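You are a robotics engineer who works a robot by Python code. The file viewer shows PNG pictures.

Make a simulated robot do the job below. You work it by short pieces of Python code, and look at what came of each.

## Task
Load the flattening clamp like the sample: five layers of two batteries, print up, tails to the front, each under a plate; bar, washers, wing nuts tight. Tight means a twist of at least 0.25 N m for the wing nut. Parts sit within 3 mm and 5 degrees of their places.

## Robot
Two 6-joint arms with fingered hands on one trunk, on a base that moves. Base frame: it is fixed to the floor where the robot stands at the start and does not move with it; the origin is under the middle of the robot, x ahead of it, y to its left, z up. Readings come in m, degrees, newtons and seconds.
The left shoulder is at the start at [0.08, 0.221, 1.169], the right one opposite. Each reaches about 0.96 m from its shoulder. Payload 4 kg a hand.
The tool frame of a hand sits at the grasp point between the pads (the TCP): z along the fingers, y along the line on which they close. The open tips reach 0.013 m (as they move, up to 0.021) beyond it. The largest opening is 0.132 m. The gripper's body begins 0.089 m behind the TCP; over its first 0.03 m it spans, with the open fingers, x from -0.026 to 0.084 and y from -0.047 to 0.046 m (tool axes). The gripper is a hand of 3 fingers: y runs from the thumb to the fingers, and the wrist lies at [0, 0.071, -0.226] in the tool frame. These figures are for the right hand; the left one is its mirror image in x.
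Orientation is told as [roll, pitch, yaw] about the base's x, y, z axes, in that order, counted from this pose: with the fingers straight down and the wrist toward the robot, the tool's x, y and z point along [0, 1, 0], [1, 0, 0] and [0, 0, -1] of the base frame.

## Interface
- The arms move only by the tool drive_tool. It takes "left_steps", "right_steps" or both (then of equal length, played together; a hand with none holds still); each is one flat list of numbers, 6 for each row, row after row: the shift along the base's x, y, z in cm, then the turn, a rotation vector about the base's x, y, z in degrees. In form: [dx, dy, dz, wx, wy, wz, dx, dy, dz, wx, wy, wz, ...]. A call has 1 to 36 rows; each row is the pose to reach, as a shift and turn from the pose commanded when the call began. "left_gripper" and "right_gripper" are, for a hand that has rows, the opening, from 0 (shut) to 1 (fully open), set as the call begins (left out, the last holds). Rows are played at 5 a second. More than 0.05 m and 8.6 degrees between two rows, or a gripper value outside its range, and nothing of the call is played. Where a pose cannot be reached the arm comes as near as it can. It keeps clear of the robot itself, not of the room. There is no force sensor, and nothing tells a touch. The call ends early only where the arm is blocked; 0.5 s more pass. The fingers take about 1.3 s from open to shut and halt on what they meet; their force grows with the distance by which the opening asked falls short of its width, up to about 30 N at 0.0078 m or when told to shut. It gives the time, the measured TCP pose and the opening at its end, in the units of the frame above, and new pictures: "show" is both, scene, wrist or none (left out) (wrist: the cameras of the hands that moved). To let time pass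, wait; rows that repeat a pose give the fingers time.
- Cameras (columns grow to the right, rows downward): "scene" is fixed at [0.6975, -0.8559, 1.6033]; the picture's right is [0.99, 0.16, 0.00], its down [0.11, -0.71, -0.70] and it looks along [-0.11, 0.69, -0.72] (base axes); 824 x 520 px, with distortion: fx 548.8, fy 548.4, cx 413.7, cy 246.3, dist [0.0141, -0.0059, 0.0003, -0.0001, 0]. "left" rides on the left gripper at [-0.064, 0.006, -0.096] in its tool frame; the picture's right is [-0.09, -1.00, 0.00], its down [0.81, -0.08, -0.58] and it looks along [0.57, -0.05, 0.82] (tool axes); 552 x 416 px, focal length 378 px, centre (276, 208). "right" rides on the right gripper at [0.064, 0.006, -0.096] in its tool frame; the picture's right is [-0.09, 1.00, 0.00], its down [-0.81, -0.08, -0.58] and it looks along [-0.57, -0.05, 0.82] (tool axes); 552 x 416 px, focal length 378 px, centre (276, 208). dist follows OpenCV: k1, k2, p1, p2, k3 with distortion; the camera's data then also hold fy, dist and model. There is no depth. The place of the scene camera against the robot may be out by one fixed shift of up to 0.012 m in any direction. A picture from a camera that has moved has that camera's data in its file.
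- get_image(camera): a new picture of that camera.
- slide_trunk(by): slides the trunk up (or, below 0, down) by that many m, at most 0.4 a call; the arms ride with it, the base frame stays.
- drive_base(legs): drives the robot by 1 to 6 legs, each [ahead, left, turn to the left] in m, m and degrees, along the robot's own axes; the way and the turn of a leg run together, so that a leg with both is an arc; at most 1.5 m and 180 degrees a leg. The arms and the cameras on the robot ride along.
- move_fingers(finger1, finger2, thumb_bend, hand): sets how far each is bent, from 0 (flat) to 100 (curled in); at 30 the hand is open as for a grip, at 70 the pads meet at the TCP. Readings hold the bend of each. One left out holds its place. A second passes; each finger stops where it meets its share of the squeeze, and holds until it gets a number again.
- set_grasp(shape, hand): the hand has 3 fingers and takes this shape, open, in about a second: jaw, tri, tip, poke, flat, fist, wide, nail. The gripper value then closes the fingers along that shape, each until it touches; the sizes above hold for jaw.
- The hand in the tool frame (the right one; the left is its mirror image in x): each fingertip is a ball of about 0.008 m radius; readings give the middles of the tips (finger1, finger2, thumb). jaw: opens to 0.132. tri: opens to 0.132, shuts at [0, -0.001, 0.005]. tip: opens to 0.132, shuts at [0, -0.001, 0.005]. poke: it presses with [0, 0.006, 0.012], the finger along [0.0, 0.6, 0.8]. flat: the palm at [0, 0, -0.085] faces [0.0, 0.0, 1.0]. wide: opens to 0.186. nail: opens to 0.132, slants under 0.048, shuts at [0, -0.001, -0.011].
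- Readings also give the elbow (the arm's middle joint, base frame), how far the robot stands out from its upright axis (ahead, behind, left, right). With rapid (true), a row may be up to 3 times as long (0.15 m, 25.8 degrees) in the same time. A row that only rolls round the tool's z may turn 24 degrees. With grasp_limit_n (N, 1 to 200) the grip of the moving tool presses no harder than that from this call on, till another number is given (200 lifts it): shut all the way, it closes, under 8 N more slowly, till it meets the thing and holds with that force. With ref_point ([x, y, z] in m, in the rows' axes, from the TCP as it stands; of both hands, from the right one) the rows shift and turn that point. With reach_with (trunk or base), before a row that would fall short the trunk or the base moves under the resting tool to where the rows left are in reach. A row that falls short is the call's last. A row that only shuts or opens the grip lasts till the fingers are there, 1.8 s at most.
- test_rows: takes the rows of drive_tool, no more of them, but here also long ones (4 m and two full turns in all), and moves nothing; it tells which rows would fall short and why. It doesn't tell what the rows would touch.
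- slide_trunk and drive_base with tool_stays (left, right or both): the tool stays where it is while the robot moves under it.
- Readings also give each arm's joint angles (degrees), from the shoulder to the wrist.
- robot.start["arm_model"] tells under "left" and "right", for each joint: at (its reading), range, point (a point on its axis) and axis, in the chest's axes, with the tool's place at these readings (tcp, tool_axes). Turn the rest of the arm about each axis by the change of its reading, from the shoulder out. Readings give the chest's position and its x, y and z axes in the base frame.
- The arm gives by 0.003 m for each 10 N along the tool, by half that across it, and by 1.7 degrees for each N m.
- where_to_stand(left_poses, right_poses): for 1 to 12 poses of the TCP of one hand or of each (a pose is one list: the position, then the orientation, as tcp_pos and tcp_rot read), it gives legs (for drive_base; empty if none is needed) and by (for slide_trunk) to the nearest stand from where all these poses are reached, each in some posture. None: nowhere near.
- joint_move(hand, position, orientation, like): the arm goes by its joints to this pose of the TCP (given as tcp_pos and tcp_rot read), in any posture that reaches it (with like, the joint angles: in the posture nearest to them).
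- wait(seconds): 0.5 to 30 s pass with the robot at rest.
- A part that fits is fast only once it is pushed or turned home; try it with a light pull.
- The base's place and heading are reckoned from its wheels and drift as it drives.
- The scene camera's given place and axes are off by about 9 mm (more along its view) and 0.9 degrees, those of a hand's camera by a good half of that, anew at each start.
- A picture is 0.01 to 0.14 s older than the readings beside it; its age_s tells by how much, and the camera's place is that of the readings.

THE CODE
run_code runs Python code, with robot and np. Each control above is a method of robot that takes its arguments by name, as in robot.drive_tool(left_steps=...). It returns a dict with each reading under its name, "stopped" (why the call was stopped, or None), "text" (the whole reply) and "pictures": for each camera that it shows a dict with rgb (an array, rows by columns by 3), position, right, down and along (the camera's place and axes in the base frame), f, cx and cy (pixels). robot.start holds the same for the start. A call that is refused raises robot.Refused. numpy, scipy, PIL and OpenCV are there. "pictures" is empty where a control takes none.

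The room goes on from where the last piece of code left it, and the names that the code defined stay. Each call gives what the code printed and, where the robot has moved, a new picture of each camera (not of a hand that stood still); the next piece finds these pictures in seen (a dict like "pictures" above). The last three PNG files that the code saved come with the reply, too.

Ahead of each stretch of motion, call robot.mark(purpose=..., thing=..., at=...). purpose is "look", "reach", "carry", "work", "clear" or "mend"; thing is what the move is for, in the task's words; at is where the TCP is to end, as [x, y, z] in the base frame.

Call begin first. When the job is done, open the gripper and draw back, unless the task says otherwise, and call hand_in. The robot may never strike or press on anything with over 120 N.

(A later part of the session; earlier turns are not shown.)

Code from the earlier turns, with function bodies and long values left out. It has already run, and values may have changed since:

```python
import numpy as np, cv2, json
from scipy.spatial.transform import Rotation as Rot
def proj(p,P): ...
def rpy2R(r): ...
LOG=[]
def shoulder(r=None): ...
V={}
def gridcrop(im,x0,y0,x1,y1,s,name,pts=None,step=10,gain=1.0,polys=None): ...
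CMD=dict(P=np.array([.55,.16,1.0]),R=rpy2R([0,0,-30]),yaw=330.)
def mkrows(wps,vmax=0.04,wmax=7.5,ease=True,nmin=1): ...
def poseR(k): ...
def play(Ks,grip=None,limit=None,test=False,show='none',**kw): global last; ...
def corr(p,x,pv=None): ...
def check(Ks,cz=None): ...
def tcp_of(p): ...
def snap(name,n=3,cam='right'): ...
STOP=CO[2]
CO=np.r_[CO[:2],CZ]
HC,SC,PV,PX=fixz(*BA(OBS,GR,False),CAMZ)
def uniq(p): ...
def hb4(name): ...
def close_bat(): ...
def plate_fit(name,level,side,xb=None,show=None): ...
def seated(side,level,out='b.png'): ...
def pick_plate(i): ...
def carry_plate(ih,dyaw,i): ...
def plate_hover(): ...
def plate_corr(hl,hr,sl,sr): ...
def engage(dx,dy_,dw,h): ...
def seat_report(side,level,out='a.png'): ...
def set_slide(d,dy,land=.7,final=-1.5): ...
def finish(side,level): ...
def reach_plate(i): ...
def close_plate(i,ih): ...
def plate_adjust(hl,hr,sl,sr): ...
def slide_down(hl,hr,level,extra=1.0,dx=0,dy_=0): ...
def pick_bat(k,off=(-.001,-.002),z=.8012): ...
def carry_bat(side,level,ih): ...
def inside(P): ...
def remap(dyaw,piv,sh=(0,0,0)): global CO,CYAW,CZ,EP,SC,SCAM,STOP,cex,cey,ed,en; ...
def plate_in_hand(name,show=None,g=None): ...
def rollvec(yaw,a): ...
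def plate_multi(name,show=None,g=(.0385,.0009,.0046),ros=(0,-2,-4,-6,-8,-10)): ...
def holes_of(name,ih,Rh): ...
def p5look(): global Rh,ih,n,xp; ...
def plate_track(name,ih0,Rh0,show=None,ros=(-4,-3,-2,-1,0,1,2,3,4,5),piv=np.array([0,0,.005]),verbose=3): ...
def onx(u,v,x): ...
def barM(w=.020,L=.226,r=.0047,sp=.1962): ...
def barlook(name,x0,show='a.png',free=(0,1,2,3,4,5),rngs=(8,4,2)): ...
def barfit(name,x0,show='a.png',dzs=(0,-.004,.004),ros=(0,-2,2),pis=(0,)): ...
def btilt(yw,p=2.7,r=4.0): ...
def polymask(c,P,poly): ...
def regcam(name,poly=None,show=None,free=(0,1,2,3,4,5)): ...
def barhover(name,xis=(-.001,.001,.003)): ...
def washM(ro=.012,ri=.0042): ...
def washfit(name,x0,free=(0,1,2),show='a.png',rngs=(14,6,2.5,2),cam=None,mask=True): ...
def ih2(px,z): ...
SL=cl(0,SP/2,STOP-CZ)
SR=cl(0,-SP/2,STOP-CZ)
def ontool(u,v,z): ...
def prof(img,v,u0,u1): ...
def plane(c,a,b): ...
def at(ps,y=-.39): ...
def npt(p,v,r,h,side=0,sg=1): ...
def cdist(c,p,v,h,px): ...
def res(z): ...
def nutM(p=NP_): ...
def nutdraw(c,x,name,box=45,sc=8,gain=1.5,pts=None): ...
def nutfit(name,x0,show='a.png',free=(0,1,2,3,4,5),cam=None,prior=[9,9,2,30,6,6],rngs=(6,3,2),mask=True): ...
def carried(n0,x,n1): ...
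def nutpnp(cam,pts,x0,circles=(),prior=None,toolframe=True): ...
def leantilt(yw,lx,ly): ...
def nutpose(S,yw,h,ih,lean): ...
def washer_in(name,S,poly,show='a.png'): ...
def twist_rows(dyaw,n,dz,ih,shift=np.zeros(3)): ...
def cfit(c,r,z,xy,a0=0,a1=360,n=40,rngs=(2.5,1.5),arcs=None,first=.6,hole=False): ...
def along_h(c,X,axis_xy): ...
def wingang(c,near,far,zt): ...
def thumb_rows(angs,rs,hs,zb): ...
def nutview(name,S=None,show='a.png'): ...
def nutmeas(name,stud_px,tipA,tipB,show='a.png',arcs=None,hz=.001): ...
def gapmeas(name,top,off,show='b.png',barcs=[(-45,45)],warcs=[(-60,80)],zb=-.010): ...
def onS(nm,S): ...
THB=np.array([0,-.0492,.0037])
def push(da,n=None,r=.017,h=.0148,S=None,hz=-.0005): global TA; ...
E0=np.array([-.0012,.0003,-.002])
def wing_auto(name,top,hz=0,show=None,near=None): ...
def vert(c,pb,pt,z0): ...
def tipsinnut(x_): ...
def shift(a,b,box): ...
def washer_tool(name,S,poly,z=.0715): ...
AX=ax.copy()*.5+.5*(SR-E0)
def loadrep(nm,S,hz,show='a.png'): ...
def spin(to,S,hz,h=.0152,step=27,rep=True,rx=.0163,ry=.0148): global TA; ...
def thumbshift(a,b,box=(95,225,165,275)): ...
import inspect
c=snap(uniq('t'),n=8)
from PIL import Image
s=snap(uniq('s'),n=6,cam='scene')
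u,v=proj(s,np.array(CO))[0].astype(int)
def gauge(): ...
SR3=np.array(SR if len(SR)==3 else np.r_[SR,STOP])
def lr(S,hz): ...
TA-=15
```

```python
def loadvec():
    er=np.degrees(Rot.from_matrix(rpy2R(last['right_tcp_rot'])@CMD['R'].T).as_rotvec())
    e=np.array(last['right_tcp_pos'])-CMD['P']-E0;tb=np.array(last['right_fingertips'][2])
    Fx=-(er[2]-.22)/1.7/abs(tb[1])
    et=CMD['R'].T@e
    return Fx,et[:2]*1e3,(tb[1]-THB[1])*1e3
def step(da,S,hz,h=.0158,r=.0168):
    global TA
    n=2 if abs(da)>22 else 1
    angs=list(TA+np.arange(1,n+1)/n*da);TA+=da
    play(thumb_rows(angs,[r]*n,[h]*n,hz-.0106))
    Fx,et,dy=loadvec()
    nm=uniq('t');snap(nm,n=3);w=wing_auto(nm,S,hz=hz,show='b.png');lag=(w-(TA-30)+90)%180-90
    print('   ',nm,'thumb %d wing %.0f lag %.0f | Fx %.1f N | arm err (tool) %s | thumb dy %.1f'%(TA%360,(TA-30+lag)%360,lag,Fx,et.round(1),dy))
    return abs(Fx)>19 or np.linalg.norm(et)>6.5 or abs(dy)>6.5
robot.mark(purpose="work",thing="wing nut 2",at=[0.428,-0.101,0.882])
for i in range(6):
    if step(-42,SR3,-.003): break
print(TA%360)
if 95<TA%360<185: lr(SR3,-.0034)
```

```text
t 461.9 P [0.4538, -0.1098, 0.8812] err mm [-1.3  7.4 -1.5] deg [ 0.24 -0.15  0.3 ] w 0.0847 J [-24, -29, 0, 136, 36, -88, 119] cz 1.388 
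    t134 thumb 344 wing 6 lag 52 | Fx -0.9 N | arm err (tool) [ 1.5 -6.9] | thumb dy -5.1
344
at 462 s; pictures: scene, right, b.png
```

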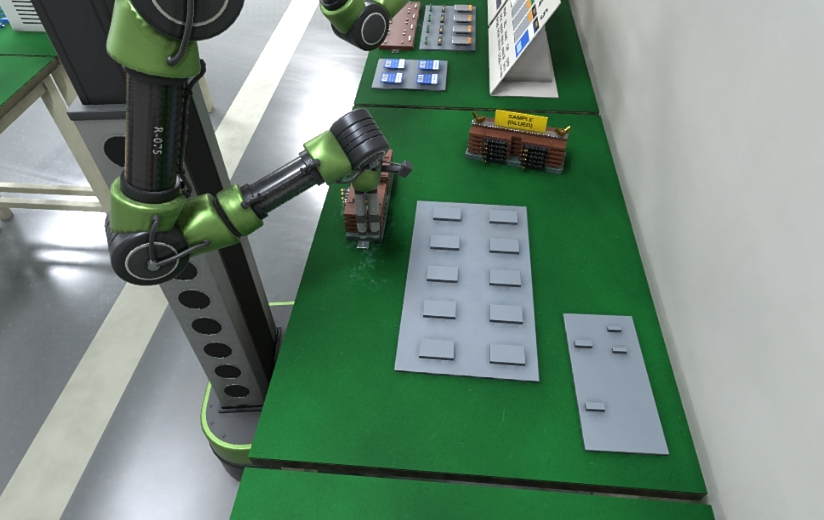

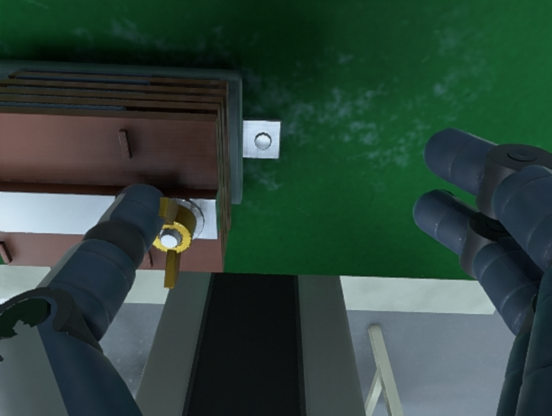

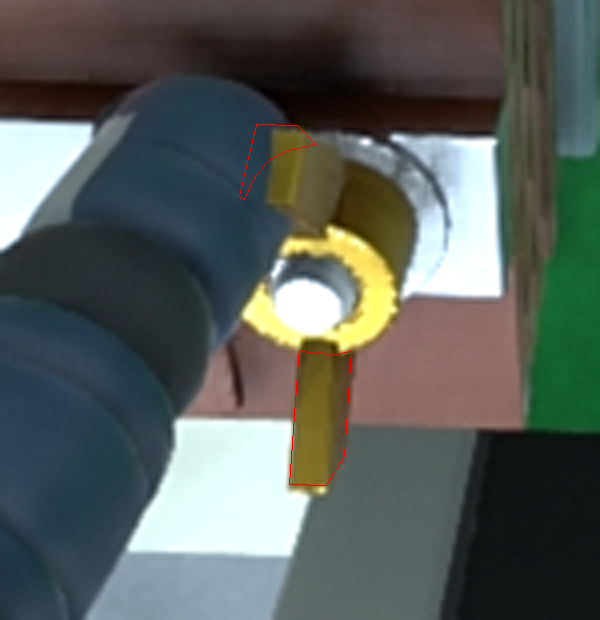

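```python
r=robot.wait(seconds=1.0)
last=r;LOG.append({k_:v for k_,v in r.items() if k_!='pictures'})
print(r['t'],r['right_tcp_pos'],r['right_tcp_rot'],r['right_fingertips'],r['right_bend'])
print(loadvec())
nm,w=lr(SR3,-.0029)
Image.fromarray(V[nm]['rgb'][150:330,60:280]).resize((1100,900),Image.LANCZOS).save('b.png')
```

```text
462.9 [0.4543, -0.1082, 0.8808] [0.2, 0.2, -76.8] [[0.0123, 0.0476, 0.005], [-0.0122, 0.0473, 0.0053], [-0.0005, -0.0534, 0.004]] [46.0, 46.0, 44.0]
(np.float64(0.22416250282498362), array([ 2.3142, -8.394 ]), np.float64(-4.200000000000002))
t135 hub-stud -2.76 (26, 42, 0.2) (40, 42, 0.41) wing 5.0 thumb 25.9 (cmd -16.0) r 16.3 | ball to wing plane 5.80, lever 15.2 | arm back 8.9 [-0.0005 -0.0534  0.004 ]
   gauge: thumb 344 rot err [ 0.24 -0.15  0.2 ] pos err [-0.8  9.  -1.9] thumb [-0.0005, -0.0534, 0.004] [46.0, 46.0, 44.0]
at 463 s; pictures: scene, a.png, b.png
```

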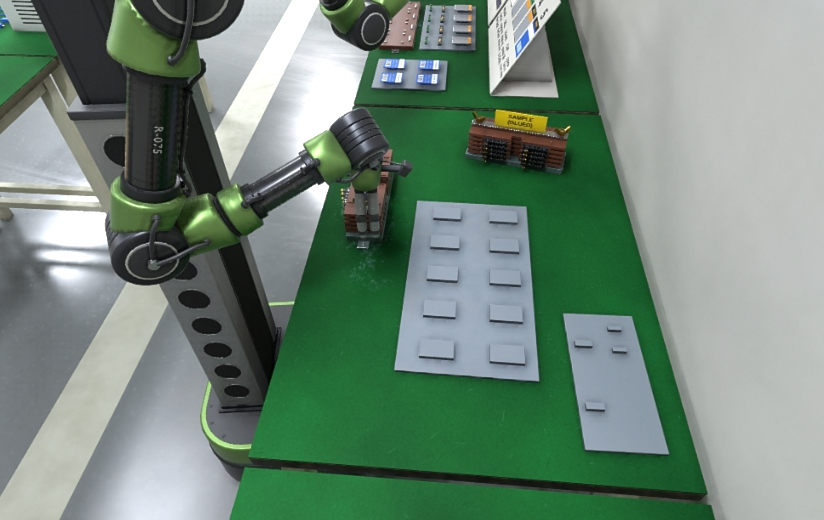

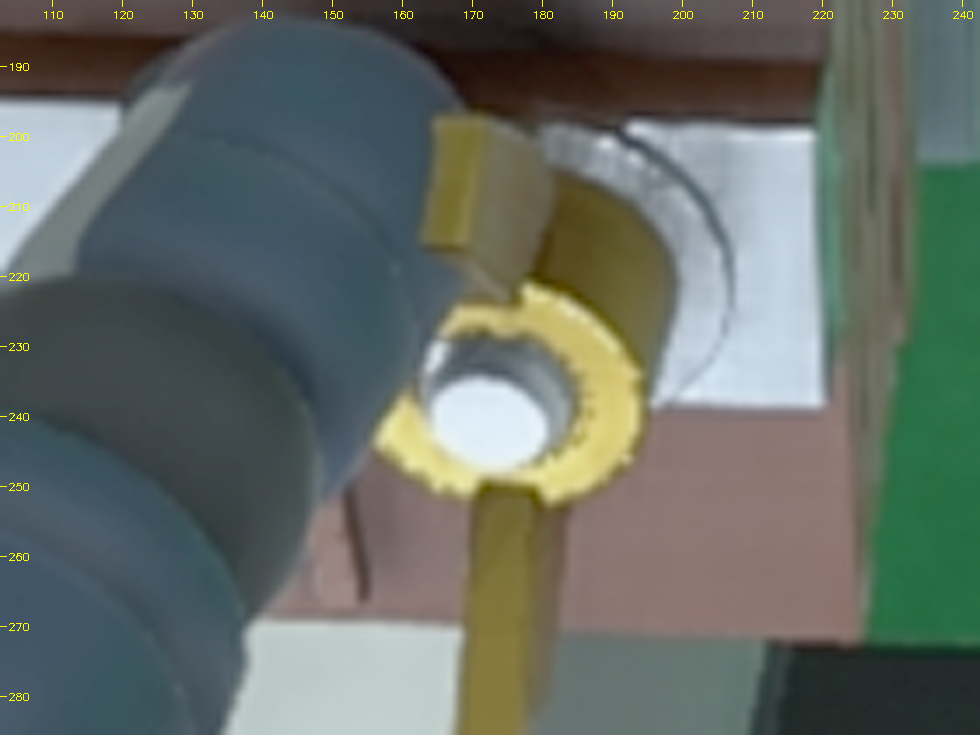

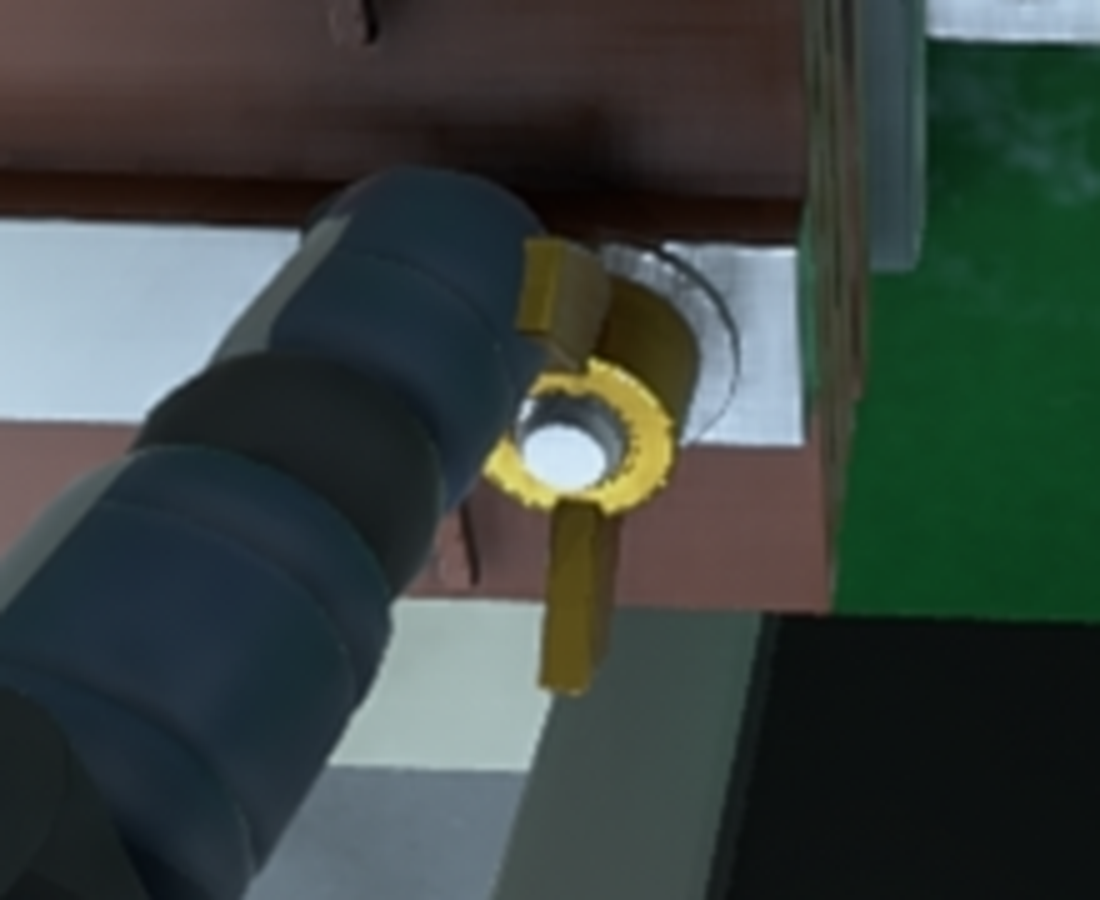

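```python
AXR=AX.copy();AXL=np.array([0.411,0.1308,0.8778]);SL3=np.array(SL if len(SL)==3 else np.r_[SL,STOP])
zb=-.0028-.0106
K1=thumb_rows([20,48,56,58],[.0168,.0178,.020,.021],[.016,.0175,.028,.046],zb)
# goal above the left nut
yawL=280;RL=poseR(np.r_[0,0,0,yawL,0,0])
def ballpose(AX_,a,r,h,zb,yaw):
    return np.r_[AX_+np.array([r*np.cos(np.radians(a)),r*np.sin(np.radians(a)),zb+h])-poseR(np.r_[0,0,0,yaw,0,0])@THB,yaw,0,0]
G=ballpose(AXL,160,.020,.042,-.0024-.0106,yawL)
sv=dict(CMD);CMD.update(P=K1[-1][:3].copy())
mid=(K1[-1][:3]+G[:3])/2+[0,0,.008]
K2=mkrows([(mid,281.5),(G[:3],yawL)],vmax=.04)
CMD.update(sv)
Ks=np.vstack([K1,K2]);print(Ks.round(4));print(check(Ks))
robot.mark(purpose="reach",thing="wing nut 1",at=[float(x) for x in G[:3]])
play(Ks)
AX=AXL.copy();TA=160
nm=uniq('n');c=nutview(nm,SL3)
print(wing_auto(nm,SL3,hz=-.0024,show='b.png'))
```

```text
[[  0.4548  -0.1068   0.8831 283.       0.       0.    ]
 [  0.4509  -0.0993   0.8846 283.       0.       0.    ]
 [  0.4502  -0.096    0.8951 283.       0.       0.    ]
 [  0.4501  -0.0948   0.9131 283.       0.       0.    ]
 [  0.4456  -0.0781   0.9155 282.7285   0.       0.    ]
 [  0.4367  -0.0446   0.9186 282.1827   0.       0.    ]
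 [  0.4277  -0.0111   0.9198 281.635    0.       0.    ]
 [  0.4186   0.0225   0.919  281.0872   0.       0.    ]
 [  0.4097   0.056    0.9158 280.5415   0.       0.    ]
 [  0.4034   0.0793   0.9123 280.162    0.       0.    ]
 [  0.4007   0.0892   0.9105 280.       0.       0.    ]]
True
t 465.7 P [0.4, 0.0896, 0.9094] err mm [-0.7  0.4 -1.1] deg [-0.08 -0.12  0.1 ] w 0.0785 J [-61, -5, 0, 122, 16, -81, 157] cz 1.3885 
[0.0004, -0.0476, 0.0039] [ 17.3 -38.8  34.4]
108.0
at 466 s; pictures: scene, right, a.png, b.png
```

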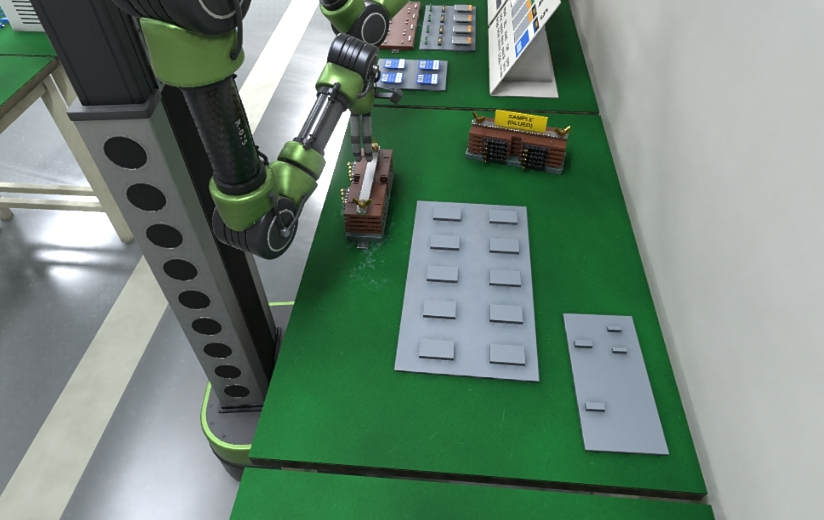

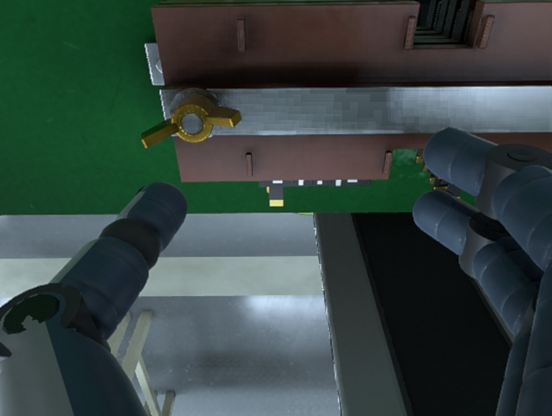

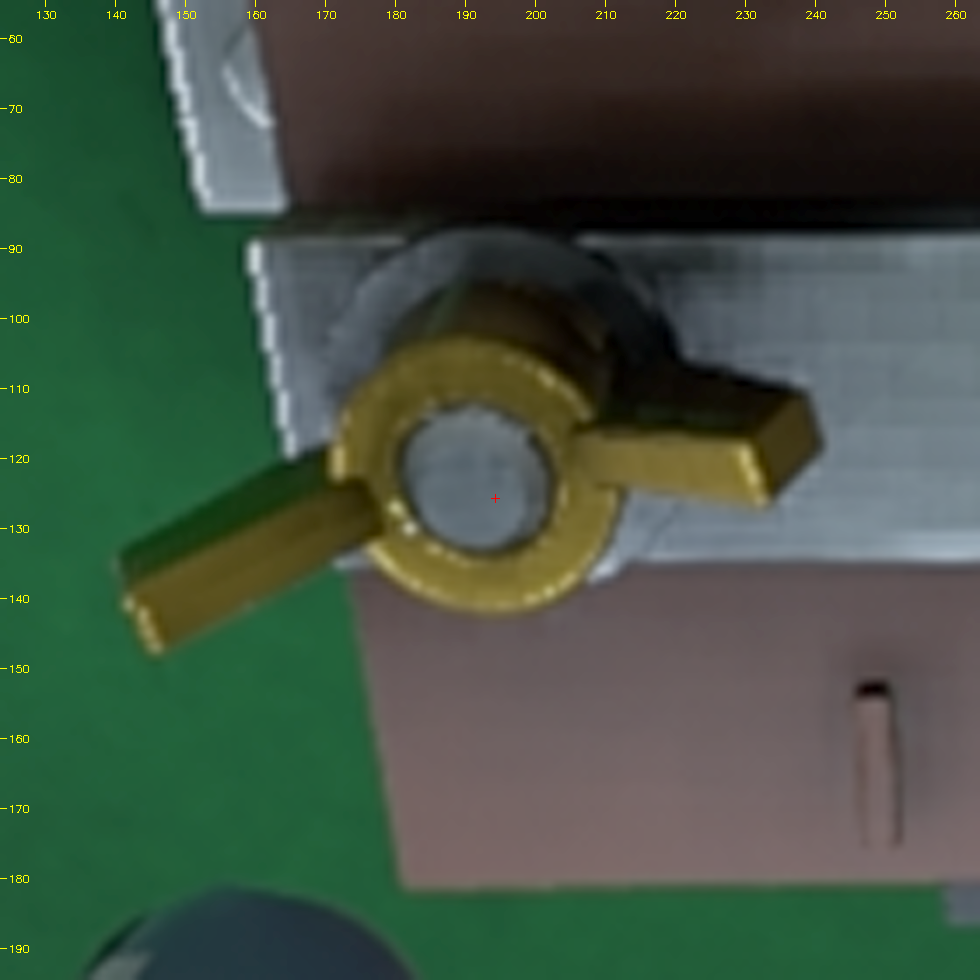

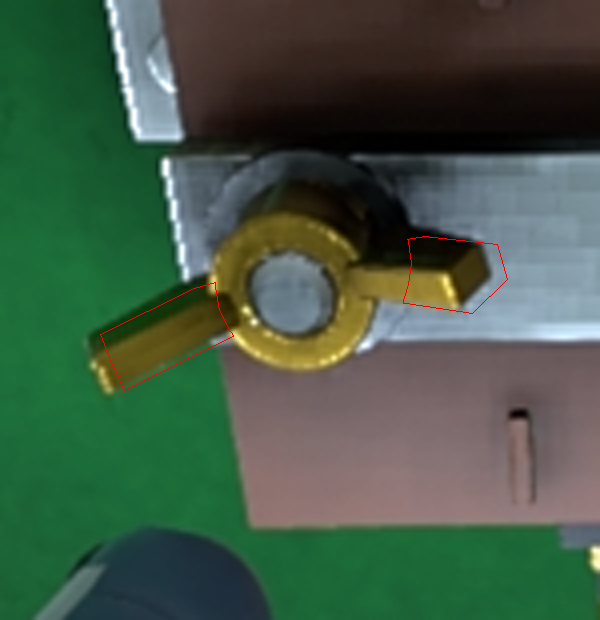

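```python
loadrep(nm,SL3,-.0024)
c=corr(V[nm],HC);u,v=proj(c,SL3)[0].astype(int)
gridcrop(c['rgb'],u-35,v-40,u+35,v+30,14,'a.png',gain=2.0)
print([k for k in V.keys()][-45:])
```

```text
n136 hub-stud -1.91 (33, 42, 0.2) (32, 42, 0.47) wing 110.0 thumb 166.5 (cmd 160.0) r 18.7 | ball to wing plane 15.61, lever 10.3 | arm back 1.6 [ 0.0004 -0.0476  0.0039]
['t112', 't113', 't114', 't115', 't116', 's_t116', 'n1n', 'n2a', 'n2b', 'n2c', 'n2d', 'n2e', 'n2f', 'n2g', 'n2h', 'n2i', 'n2j', 'n2k', 'n2l', 'n2m', 'n2n', 'n2o', 't117', 't118', 't119', 's_t119', 't120', 't121', 't122', 't123', 't124', 't124b', 't125', 't126', 't127', 't128', 's_t128', 't129', 's130', 't131', 't132', 't133', 't134', 't135', 'n136']
at 466 s; pictures: a.png
```

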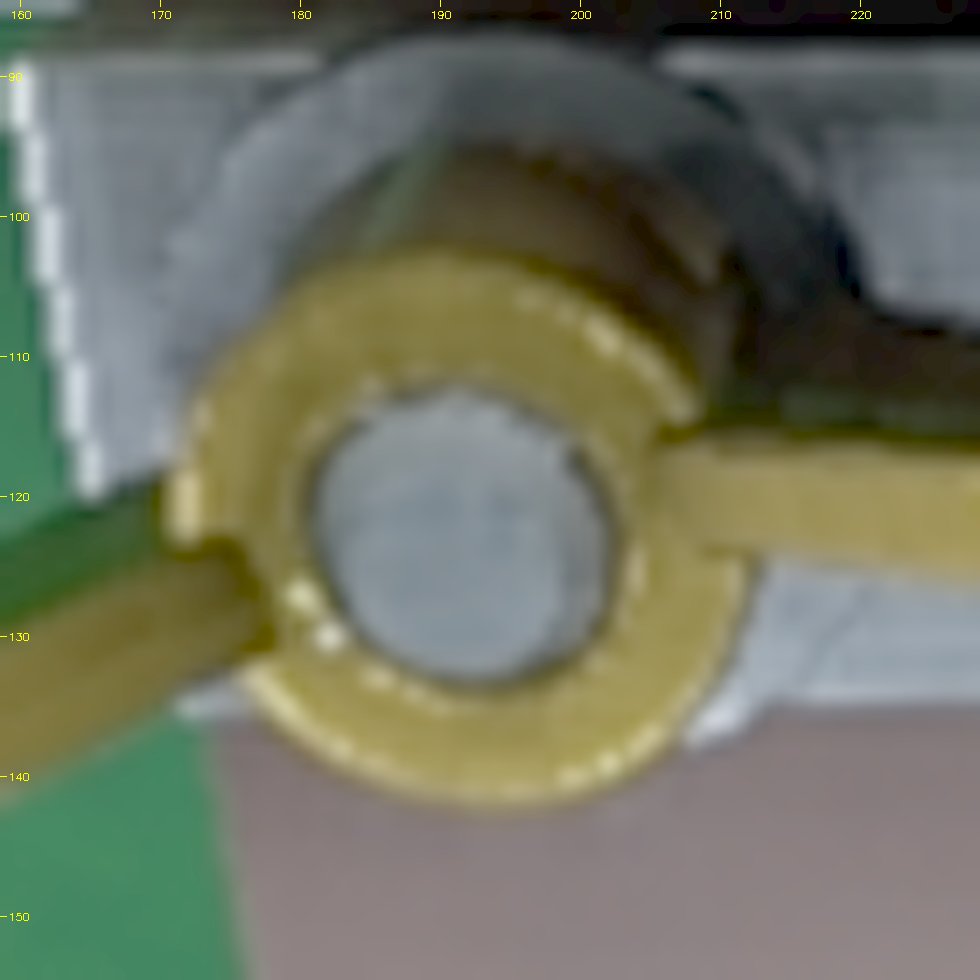

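```python
robot.mark(purpose="work",thing="wing nut 1",at=[0.413,0.097,0.883])
zb=-.0024-.0106
Ks=thumb_rows([160,158,150,135,120],[.020,.019,.0175,.0168,.0168],[.032,.019,.0158,.0158,.0158],zb)
assert check(Ks)
play(Ks);TA=120
Fx,et,dy=loadvec();print(Fx,et,dy)
nm,w=lr(SL3,-.0024)
```

```text
t 467.3 P [0.4071, 0.0972, 0.8814] err mm [-4.   0.3 -2.9] deg [-0.13  0.18  0.7 ] w 0.0776 J [-59, -4, 0, 117, 18, -77, 154] cz 1.3883 
-6.018118382082393 [-2.7997 -0.497 ] 2.3000000000000034
t137 hub-stud -2.59 (38, 42, 0.25) (33, 42, 0.46) wing 101.0 thumb 131.6 (cmd 120.0) r 15.3 | ball to wing plane 7.77, lever 13.1 | arm back 3.7 [ 0.0002 -0.0469  0.004 ]
   gauge: thumb 120 rot err [-0.13  0.18  0.7 ] pos err [-4.   0.3 -2.9] thumb [0.0002, -0.0469, 0.004] [46.0, 46.0, 47.0]
at 467 s; pictures: scene, right, a.png
```

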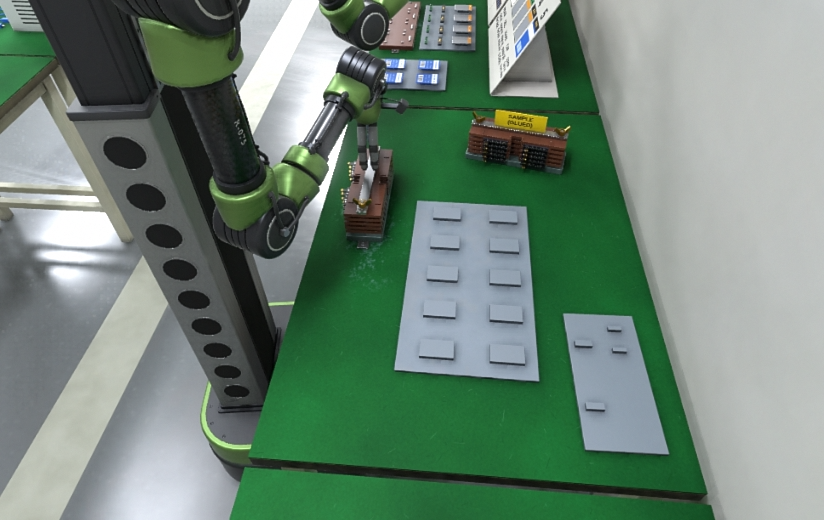

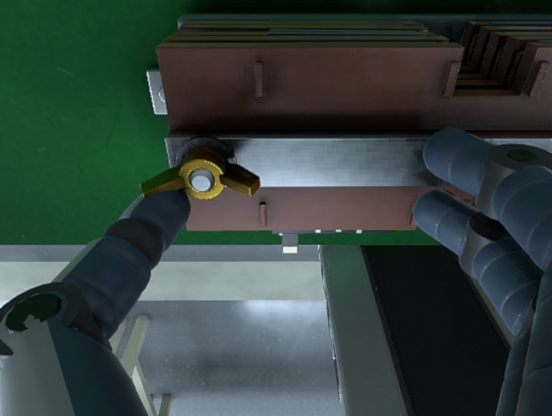

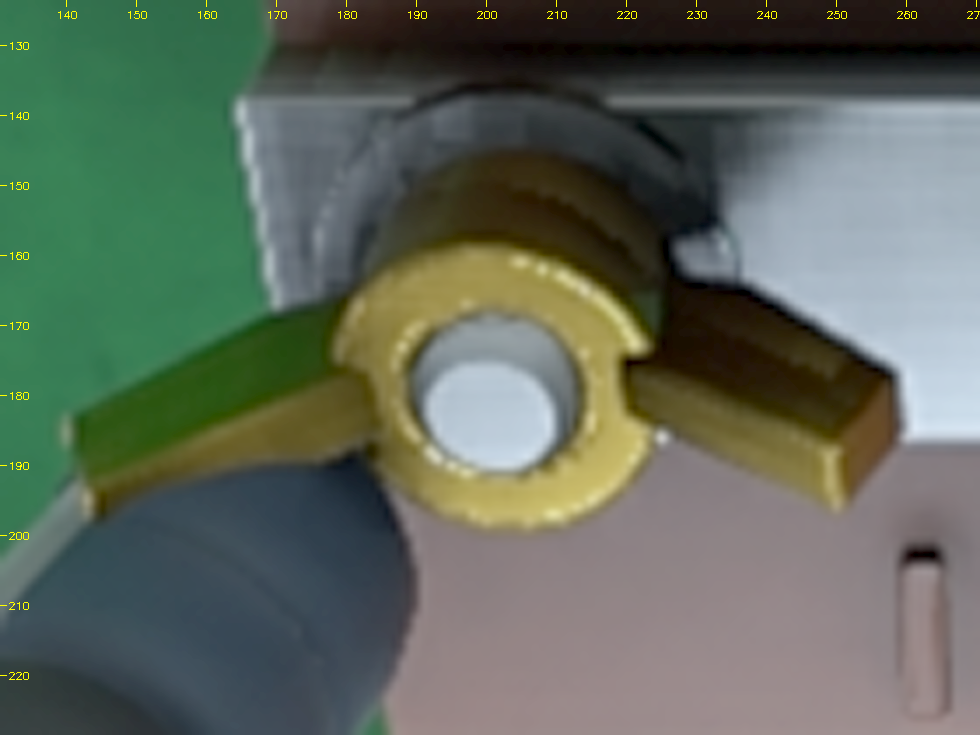

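```python
for i in range(8):
    if step(-30,SL3,-.0026,r=.0172): break
print(TA%360)
```

```text
t 468.3 P [0.4147, 0.1018, 0.881] err mm [-4.8  2.3 -3.1] deg [-0.15  0.28  1.  ] w 0.0812 J [-58, -4, 0, 116, 19, -77, 152] cz 1.3871 
    t138 thumb 90 wing 76 lag 16 | Fx -9.0 N | arm err (tool) [-3.2 -2.6] | thumb dy -1.9
t 469.4 P [0.4232, 0.0989, 0.8815] err mm [-4.9  1.7 -2.6] deg [-0.25  0.26  1.  ] w 0.0812 J [-57, -3, 0, 116, 20, -78, 151] cz 1.3871 
    t139 thumb 60 wing 49 lag 19 | Fx -8.8 N | arm err (tool) [-3.5 -2. ] | thumb dy -2.7
t 470.5 P [0.4322, 0.0943, 0.8838] err mm [-2.2  3.4 -0.3] deg [0.06 0.21 0.7 ] w 0.0815 J [-55, -4, 0, 116, 21, -78, 150] cz 1.3864 
    t140 thumb 30 wing 18 lag 18 | Fx -5.6 N | arm err (tool) [-0.5 -3.2] | thumb dy -1.3
t 471.6 P [0.4359, 0.0873, 0.8811] err mm [-0.8  5.  -3. ] deg [0.1  0.02 0.4 ] w 0.0809 J [-54, -5, 0, 118, 21, -78, 150] cz 1.3875 
    t141 thumb 0 wing 346 lag 16 | Fx -2.1 N | arm err (tool) [ 1.2 -4.5] | thumb dy -1.1
t 472.7 P [0.4364, 0.0789, 0.8829] err mm [ 2.   5.2 -1.2] deg [ 0.21 -0.06 -0.2 ] w 0.0775 J [-54, -6, 0, 119, 21, -78, 150] cz 1.3876 
    t142 thumb 330 wing 330 lag 30 | Fx 5.2 N | arm err (tool) [ 4.  -4.2] | thumb dy 2.0
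t 473.7 P [0.4335, 0.0733, 0.8829] err mm [ 5.4  5.8 -1.2] deg [ 0.35 -0.25 -0.7 ] w 0.0799 J [-55, -7, 0, 120, 20, -78, 150] cz 1.388 
    t143 thumb 300 wing 312 lag 42 | Fx 11.1 N | arm err (tool) [ 7.4 -4.3] | thumb dy 0.2
300
at 474 s; pictures: scene, right, b.png
```

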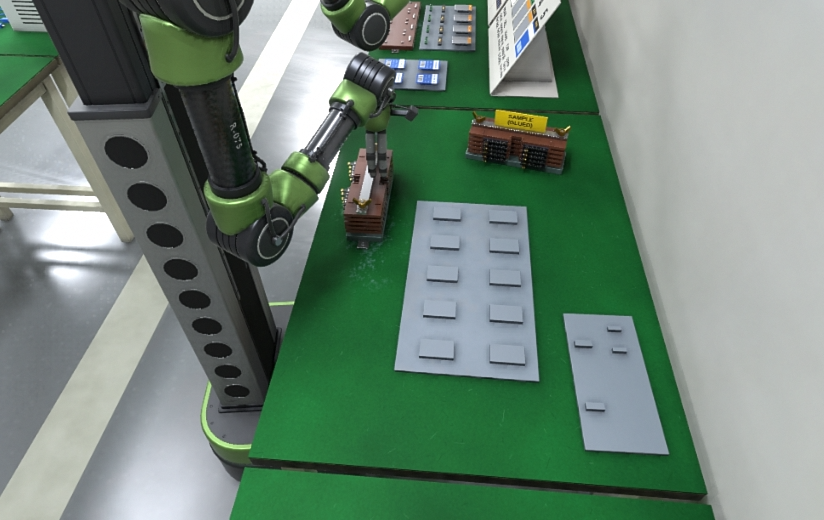

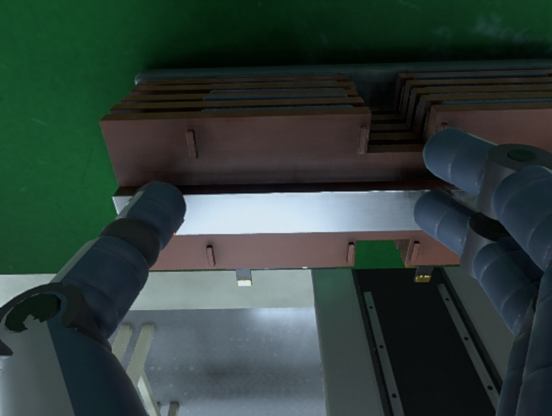

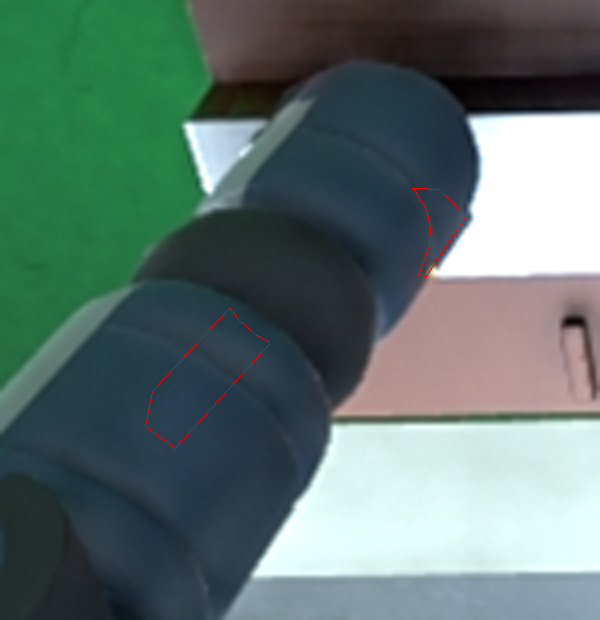

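```python
am=robot.start['arm_model']['right']
print({k:(v if k!='joints' else len(v)) for k,v in am.items()} if isinstance(am,dict) else am)
for k in ['t137','t138','t139','t140','t141','t142','t143']:
    rd=V[k]['rd'];P,R=tcp_of(V[k]);cm=V[k]['cmd']
    print(k,rd['right_joint angles'],((np.array(rd['right_tcp_pos'])-cm['P'])*1e3).round(1),((P-cm['P'])*1e3).round(1),np.degrees(Rot.from_matrix(R@cm['R'].T).as_rotvec()).round(2),rd['chest position'],rd['chest axes'][0],rd['right_fingertips'][2])
```

```text
{'at': [-5.13, 79.27, 0.0, 126.01, -3.65, 114.8, 2.4], 'range': [[-107.0, 107.0], [-66.0, 124.0], [0.0, 0.0], [2.0, 147.0], [-164.0, 164.0], [-115.0, 115.0], [-172.0, 172.0]], 'point': [[0.0765, -0.2221, 0.1037], [0.0767, -0.222, 0.0001], [0.1869, -0.2121, -0.0205], [0.4508, -0.1884, -0.0313], [0.4381, -0.1896, 0.0838], [0.3386, -0.1987, 0.2938], [0.2938, -0.1987, 0.24]], 'axis': [[0.0028, 0.001, -1.0], [0.0895, -0.996, -0.0008], [0.0, 0.0, 0.0], [0.0895, -0.996, -0.0008], [-0.4279, -0.0391, 0.903], [0.0321, -0.9991, -0.0281], [-0.6405, 0.0011, -0.7679]], 'slides': [False, False, False, False, False, False, False], 'tcp': [0.2686, -0.1984, 0.068], 'tool_axes': [[0.0001, 1.0, 0.0013], [1.0, -0.0001, 0.0029], [0.0029, 0.0013, -1.0]]}
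t137 [-59.4, -4.5, 0.0, 117.1, 18.2, -76.9, 153.5] [-4.   0.3 -2.9] [-3.2 -1.8 -1.5] [-0.24  0.22  0.96] [0.1927, -0.0999, 1.3883] [0.9732, 0.23, -0.0008] [0.0002, -0.0469, 0.004]
t138 [-58.3, -3.5, 0.0, 116.0, 19.0, -77.1, 152.5] [-4.8  2.3 -3.1] [-4.6  1.7 -1.4] [-0.22  0.31  0.96] [0.1923, -0.0987, 1.3871] [0.9732, 0.2299, -0.001] [-0.0001, -0.0511, 0.0044]
t139 [-56.8, -3.3, 0.0, 116.0, 19.8, -77.8, 151.2] [-4.9  1.7 -2.6] [-4.2  2.  -1.5] [-0.26  0.3   1.03] [0.1921, -0.0982, 1.3871] [0.9732, 0.23, -0.0009] [-0.0007, -0.0519, 0.0039]
t140 [-55.3, -3.7, 0.0, 116.5, 20.6, -78.0, 150.0] [-2.2  3.4 -0.3] [-2.4  4.2 -1. ] [-0.1   0.15  0.7 ] [0.1921, -0.0967, 1.3864] [0.9732, 0.23, -0.0012] [-0.0003, -0.0505, 0.0037]
t141 [-54.5, -4.9, 0.0, 117.6, 20.9, -78.0, 149.5] [-0.8  5.  -3. ] [-1.2  4.9 -1.3] [0.15 0.08 0.47] [0.1935, -0.0968, 1.3875] [0.9732, 0.23, -0.0016] [-0.0001, -0.0503, 0.0039]
t142 [-54.1, -6.2, 0.0, 119.0, 20.6, -78.0, 149.6] [ 2.   5.2 -1.2] [ 1.1  4.7 -0.3] [ 0.11 -0.02 -0.05] [0.1937, -0.0957, 1.3876] [0.9732, 0.2298, -0.0024] [0.0, -0.0472, 0.0039]
t143 [-54.6, -7.4, 0.0, 120.4, 19.7, -77.6, 150.5] [ 5.4  5.8 -1.2] [ 5.4  5.1 -0.7] [ 0.23 -0.37 -0.73] [0.1964, -0.0957, 1.388] [0.9732, 0.2298, -0.0036] [-0.0003, -0.049, 0.004]
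at 474 s; pictures: none, as the robot has not moved
```

```python
AMp=np.array(am['point']);AMa=np.array(am['axis']);AMat=np.array(am['at']);AMt=np.array(am['tcp']);AMR=np.array(am['tool_axes']).T
def fkc(q):
    R=np.eye(3);t=np.zeros(3);axs=[];pts=[]
    for i in range(7):
        if np.linalg.norm(AMa[i])<.5: continue
        axs.append(R@AMa[i]/np.linalg.norm(AMa[i]));pts.append(R@AMp[i]+t)
        Ri=Rot.from_rotvec(AMa[i]/np.linalg.norm(AMa[i])*np.radians(q[i]-AMat[i])).as_matrix()
        t=t+R@(AMp[i]-Ri@AMp[i]);R=R@Ri
    return R@AMt+t,R@AMR,np.array(axs),np.array(pts)
def chest(rd):
    C=np.array(rd['chest axes']).T;u,s,vt=np.linalg.svd(C);return np.array(rd['chest position']),u@vt
ref=V['n136']['rd'];Pc0,Rc0=chest(ref)
def split(rd,cm):
    p,R,axs,pts=fkc(rd['right_joint angles']);Pc,Rc=chest(rd)
    pw=Pc+Rc@p;p0=Pc0+Rc0@p
    ea=p0-cm['P'];era=Rot.from_matrix(Rc0@R@cm['R'].T).as_rotvec()
    A=(Rc0@axs.T).T;Pt=(Rc0@pts.T).T+Pc0
    J=np.vstack([np.cross(A,p0-Pt).T,A.T])
    return ea,era,pw-p0,np.array(rd['right_tcp_pos'])-pw,J,Pc-Pc0
for k in ['n2o','t117','t118','t119','t120','t121','t122','t123','t124','t125','t126','t127','t128','t131','t133','t134','t135','n136','t137','t138','t139','t140','t141','t142','t143']:
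    rd=V[k]['rd'];cm=V[k]['cmd'];ea,era,sw,res,J,dc=split(rd,cm)
    dq=np.degrees(np.linalg.solve(J,np.r_[ea,era]))
    print(k,rd['t'],'arm',(ea*1e3).round(1),np.degrees(era).round(2),'sway',(sw*1e3).round(1),'chest',(dc*1e3).round(1),'res',(res*1e3).round(1),'dq',dq.round(2))
```

```text
n2o 435.8 arm [-1.7  0.3  0.6] [-0.01 -0.19  0.27] sway [ 0.3 -1.1  0.3] chest [ 0.2 -1.4  0.2] res [ 2.1  0.8 -3. ] dq [-0.55 -0.18  0.22 -0.24  0.19  0.13]
t117 437.4 arm [-1.9  1.3 -0.3] [ 0.18 -0.13  0.13] sway [ 0.3 -0.8  0.3] chest [ 0.2 -0.9  0.2] res [ 1.7  0.7 -0.9] dq [-0.56 -0.28  0.07 -0.07  0.59  0.09]
t118 440.5 arm [-2.3 -0.1 -0.4] [-0.08 -0.17  0.34] sway [ 0.1 -0.8 -0.6] chest [-0.2 -1.2 -0.7] res [ 1.6  0.1 -0.9] dq [-0.65 -0.3   0.11 -0.27  0.34  0.08]
t119 443.8 arm [-2.9  1.1 -0.7] [ 0.05 -0.16  0.35] sway [-0.  -0.8 -0.6] chest [-0.3 -1.3 -0.7] res [ 1.4  0.1 -1.2] dq [-0.96 -0.27  0.02 -0.28  0.63  0.25]
t120 445.9 arm [-0.1  1.3 -1. ] [ 0.18 -0.34 -0.17] sway [-1.6 -1.2 -0.8] chest [-1.7 -1.4 -0.8] res [2.6 2.3 0.9] dq [-0.44 -0.23 -0.07 -0.23  0.88  0.06]
t121 448.5 arm [-3.8 -0.2 -3. ] [-0.09 -0.12  0.49] sway [-0.3 -2.1 -1. ] chest [-0.6 -2.6 -1.1] res [ 1.   2.6 -0.5] dq [-0.92 -0.52 -0.21 -0.25  0.83 -0.09]
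t122 449.6 arm [-2.4  1.5 -1.6] [ 0.03 -0.01  0.6 ] sway [-0.5 -1.8 -0.9] chest [-1.  -2.1 -1.1] res [ 1.6  1.1 -0.8] dq [-0.7  -0.1  -0.23 -0.01  0.35 -0.11]
t123 451.0 arm [-1.   2.3 -0.2] [ 0.26 -0.12  0.38] sway [-0.3 -0.6  0.3] chest [-0.6 -0.6  0.1] res [ 1.6  0.8 -1.5] dq [-0.51 -0.01 -0.07  0.09  0.37 -0.06]
t124 452.4 arm [0.9 3.3 0.2] [ 0.34 -0.48 -0.5 ] sway [ 0.1  0.  -0.4] chest [ 0.3  0.1 -0.3] res [ 2.4  2.3 -0. ] dq [-0.8  -0.04  0.   -0.41  1.23  0.64]
t125 453.5 arm [ 1.   2.6 -0.1] [ 0.23 -0.52 -0.65] sway [-0.5 -0.8 -0.6] chest [-0.2 -1.1 -0.4] res [ 2.   0.1 -0.1] dq [-0.8  -0.11  0.01 -0.57  1.33  0.72]
t126 454.8 arm [ 0.1  0.6 -0.2] [ 0.17 -0.4  -0.38] sway [-0.2 -0.5 -0.1] chest [-0.1 -1.3  0. ] res [ 2.6 -1.5 -0.9] dq [-0.41 -0.31  0.1  -0.35  0.93  0.24]
t127 456.0 arm [-1.8 -0.7 -1.9] [-0.09 -0.06  0.37] sway [ 0.4 -1.7 -0.6] chest [ 0.1 -2.5 -0.7] res [1.  1.5 1.4] dq [-0.34 -0.29 -0.15 -0.06  0.33 -0.28]
t128 457.2 arm [-3.   0.6 -0.8] [-0.08 -0.03  0.82] sway [ 0.1 -1.4 -0.4] chest [-0.4 -2.1 -0.6] res [ 1.8  0.7 -0.2] dq [-0.76 -0.14 -0.03 -0.04  0.07 -0.14]
t131 458.7 arm [-4.7  2.2 -1.7] [0.13 0.06 0.94] sway [-1.4 -0.7  0.3] chest [-2.  -0.8  0. ] res [ 0.7  0.9 -1.9] dq [-1.08 -0.28 -0.16  0.1   0.49 -0.13]
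t133 460.8 arm [-2.9  3.5 -1.3] [ 0.06 -0.05  0.5 ] sway [-1.   0.2  0.1] chest [-1.5  0.4 -0.1] res [ 2.2  0.2 -2.3] dq [-1.24  0.   -0.24 -0.23  0.66  0.4 ]
t134 461.9 arm [-1.9  5.8 -0.2] [ 0.48 -0.21  0.23] sway [-0.2  1.4 -0.3] chest [-0.5  2.1 -0.5] res [ 0.7  0.2 -1. ] dq [-1.41  0.06 -0.16 -0.13  1.16  0.64]
t135 462.9 arm [-1.8  6.4 -0.2] [ 0.52 -0.31  0.21] sway [-0.1  1.1 -0.2] chest [-0.5  2.3 -0.4] res [ 1.1  1.4 -1.6] dq [-1.61  0.07 -0.16 -0.23  1.36  0.75]
n136 465.7 arm [-3.5 -0.9  0.7] [ 0.02 -0.3   0.21] sway [0. 0. 0.] chest [0. 0. 0.] res [ 2.7  1.3 -1.8] dq [-0.69 -0.27  0.4  -0.52  0.05  0.3 ]
t137 467.3 arm [-4.4 -0.6 -1.6] [-0.13  0.06  0.85] sway [-0.3 -2.1  0.1] chest [-0.7 -2.3 -0.2] res [ 0.6  3.  -1.4] dq [-0.5  -0.19 -0.05  0.23  0.   -0.34]
t138 468.3 arm [-5.   1.4 -1.6] [-0.06  0.2   0.88] sway [-0.7 -1.1 -1.2] chest [-1.1 -1.1 -1.4] res [ 0.9  1.9 -0.2] dq [-0.59  0.04 -0.32  0.33  0.09 -0.25]
t139 469.4 arm [-4.5  1.4 -0.5] [-0.12  0.15  0.9 ] sway [-0.8 -0.7 -1.2] chest [-1.3 -0.6 -1.4] res [ 0.4  1.  -0.9] dq [-0.57  0.13 -0.2   0.27 -0.17 -0.23]
t140 470.5 arm [-2.9  3.2  0.3] [0.2  0.08 0.69] sway [-0.9  0.5 -2.1] chest [-1.3  0.9 -2.1] res [ 1.6 -0.4  1.4] dq [-0.42  0.27 -0.27  0.29  0.07 -0.24]
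t141 471.6 arm [-3.2  3.2 -0.4] [0.27 0.06 0.39] sway [ 0.3  0.2 -1.1] chest [ 0.1  0.8 -1. ] res [ 2.   1.6 -1.5] dq [-0.53  0.14 -0.26  0.08  0.39  0.06]
t142 472.7 arm [-0.4  2.9  0.1] [ 0.24 -0.17 -0.2 ] sway [ 0.1  1.3 -1.2] chest [ 0.3  1.9 -0.9] res [ 2.3  0.9 -0.1] dq [-0.35  0.18 -0.2  -0.35  0.46  0.35]
t143 473.7 arm [2.4 3.3 1.5] [ 0.39 -0.54 -0.87] sway [ 2.3  1.1 -1.1] chest [ 3.   1.9 -0.5] res [ 0.7  1.4 -1.6] dq [-0.25  0.24 -0.04 -0.91  0.64  0.73]
at 474 s; pictures: none, as the robot has not moved
```

```python
def nudge(d,ang,dz=0):
    k=np.r_[CMD['P']+[d*np.cos(np.radians(ang)),d*np.sin(np.radians(ang)),dz],CMD['yaw'],0,0]
    play(np.array([k]));nm=uniq('t');snap(nm,n=4)
    rd=V[nm]['rd'];ea,era,sw,res,J,dc=split(rd,CMD);P,R=tcp_of(V[nm]);tb=np.array(rd['right_fingertips'][2])
    B=P+R@tb-(AX+E0)
    print('   ',nm,'arm',(ea*1e3).round(1),np.degrees(era).round(2),'chest',(dc*1e3).round(1),'Fx %.1f'%loadvec()[0],'ball',(B*1e3).round(1),'ang %.1f r %.1f'%(np.degrees(np.arctan2(B[1],B[0])),np.hypot(*B[:2])*1e3),tb)
    return nm
for k in ['t141','t142','t143']:
    P,R=tcp_of(V[k]);B=P+R@np.array(V[k]['rd']['right_fingertips'][2])-(AX+E0);print(k,(B*1e3).round(1),np.degrees(np.arctan2(B[1],B[0])).round(1),np.hypot(*B[:2]).round(4))
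nm=nudge(.0035,210)
```

```text
t141 [16.5  5.6  3.2] 18.7 0.0174
t142 [17.6 -6.2  4.2] -19.3 0.0186
t143 [ 15.5 -10.2   3.7] -33.2 0.0186
t 474.6 P [0.4317, 0.0723, 0.8832] err mm [ 6.6  6.6 -0.9] deg [ 0.28 -0.46 -1.5 ] w 0.0809 J [-55, -8, 0, 121, 19, -77, 151] cz 1.3877 
    t144 arm [3.8 3.7 1.2] [ 0.54 -0.72 -1.53] chest [ 2.7  2.2 -0.8] Fx 20.4 ball [ 13.9 -10.4   4.4] ang -36.8 r 17.4 [-0.0006 -0.0497  0.0042]
at 475 s; pictures: scene
```

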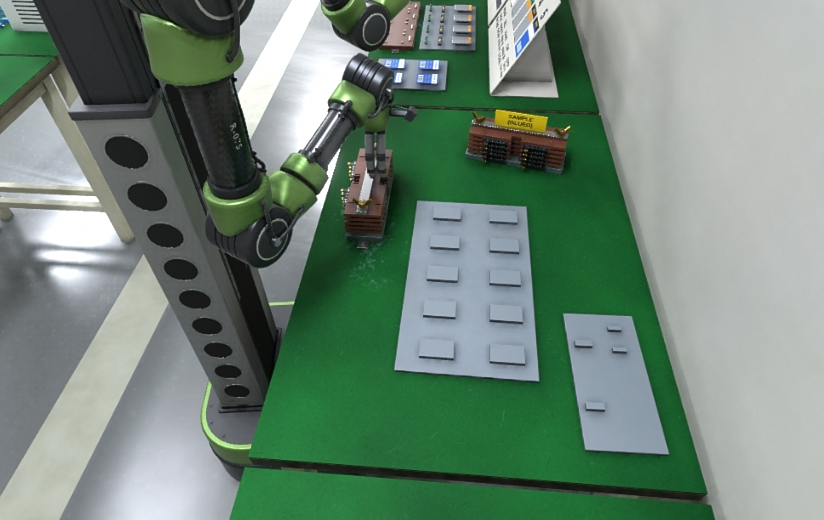

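```python
nm=nudge(.0035,222)
```

```text
t 475.2 P [0.4322, 0.0704, 0.8827] err mm [ 9.7  7.  -1.4] deg [ 0.41 -0.64 -2.1 ] w 0.0815 J [-55, -8, 0, 121, 18, -77, 152] cz 1.3887 
    t145 arm [4.8 5.5 1.4] [ 0.65 -0.88 -2.01] chest [4.7 1.9 0.2] Fx 26.9 ball [ 14.4 -10.1   4.5] ang -34.8 r 17.6 [-0.0003 -0.0507  0.0043]
at 475 s; pictures: scene
```

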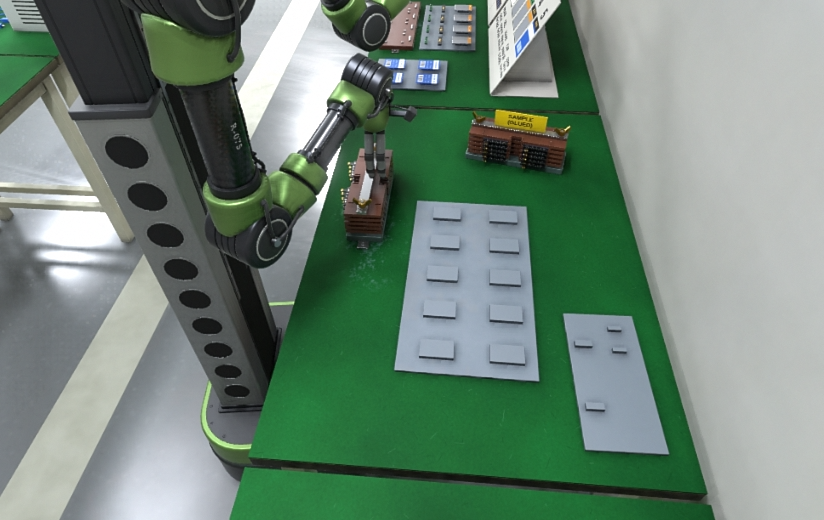

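```python
zb=-.003-.0106
Ks=thumb_rows([310,338,348,350],[.0178,.0182,.020,.021],[.0162,.0175,.028,.046],zb)
assert check(Ks)
robot.mark(purpose="clear",thing="wing nut 1",at=[float(x) for x in Ks[-1][:3]])
play(Ks);TA=350
nm=uniq('n');c=snap(nm,n=8)
loadrep(nm,SL3,-.003)
Image.fromarray(c['rgb']).resize((1104,832),Image.LANCZOS).save('b.png')
```

```text
Traceback (most recent call last):
  File "code233", line 3, in <module>
    assert check(Ks)
           ~~~~~^^^^
  File "code20", line 3, in check
    sh=shoulder().copy()
       ~~~~~~~~^^
  File "code11", line 6, in shoulder
    c=chest(r); return c[0]+c[1]@[.0767,-.222,0]
  File "code230", line 11, in chest
    C=np.array(rd['chest axes']).T;u,s,vt=np.linalg.svd(C);return np.array(rd['chest position']),u@vt
               ~~^^^^^^^^^^^^^^
TypeError: 'NoneType' object is not subscriptable
at 475 s; pictures: none, as the robot has not moved
```

```python
def chest(rd=None):
    rd=last if rd is None else rd
    C=np.array(rd['chest axes']).T;u,s,vt=np.linalg.svd(C);return np.array(rd['chest position']),u@vt
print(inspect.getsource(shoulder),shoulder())
zb=-.003-.0106
Ks=thumb_rows([310,338,348,350],[.0178,.0182,.020,.021],[.0162,.0175,.028,.046],zb)
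assert check(Ks)
robot.mark(purpose="clear",thing="wing nut 1",at=[float(x) for x in Ks[-1][:3]])
play(Ks);TA=350
nm=uniq('n');c=snap(nm,n=8)
Image.fromarray(c['rgb']).resize((1104,832),Image.LANCZOS).save('b.png')
loadrep(nm,SL3,-.003)
```

```text
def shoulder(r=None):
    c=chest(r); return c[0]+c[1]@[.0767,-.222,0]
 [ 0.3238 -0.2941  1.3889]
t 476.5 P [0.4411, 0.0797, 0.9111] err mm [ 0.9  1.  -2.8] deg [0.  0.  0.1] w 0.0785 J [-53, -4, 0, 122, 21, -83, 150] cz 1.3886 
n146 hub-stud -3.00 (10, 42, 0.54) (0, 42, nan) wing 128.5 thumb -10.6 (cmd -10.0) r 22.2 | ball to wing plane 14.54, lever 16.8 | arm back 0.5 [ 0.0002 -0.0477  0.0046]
at 477 s; pictures: scene, right, b.png, a.png
```

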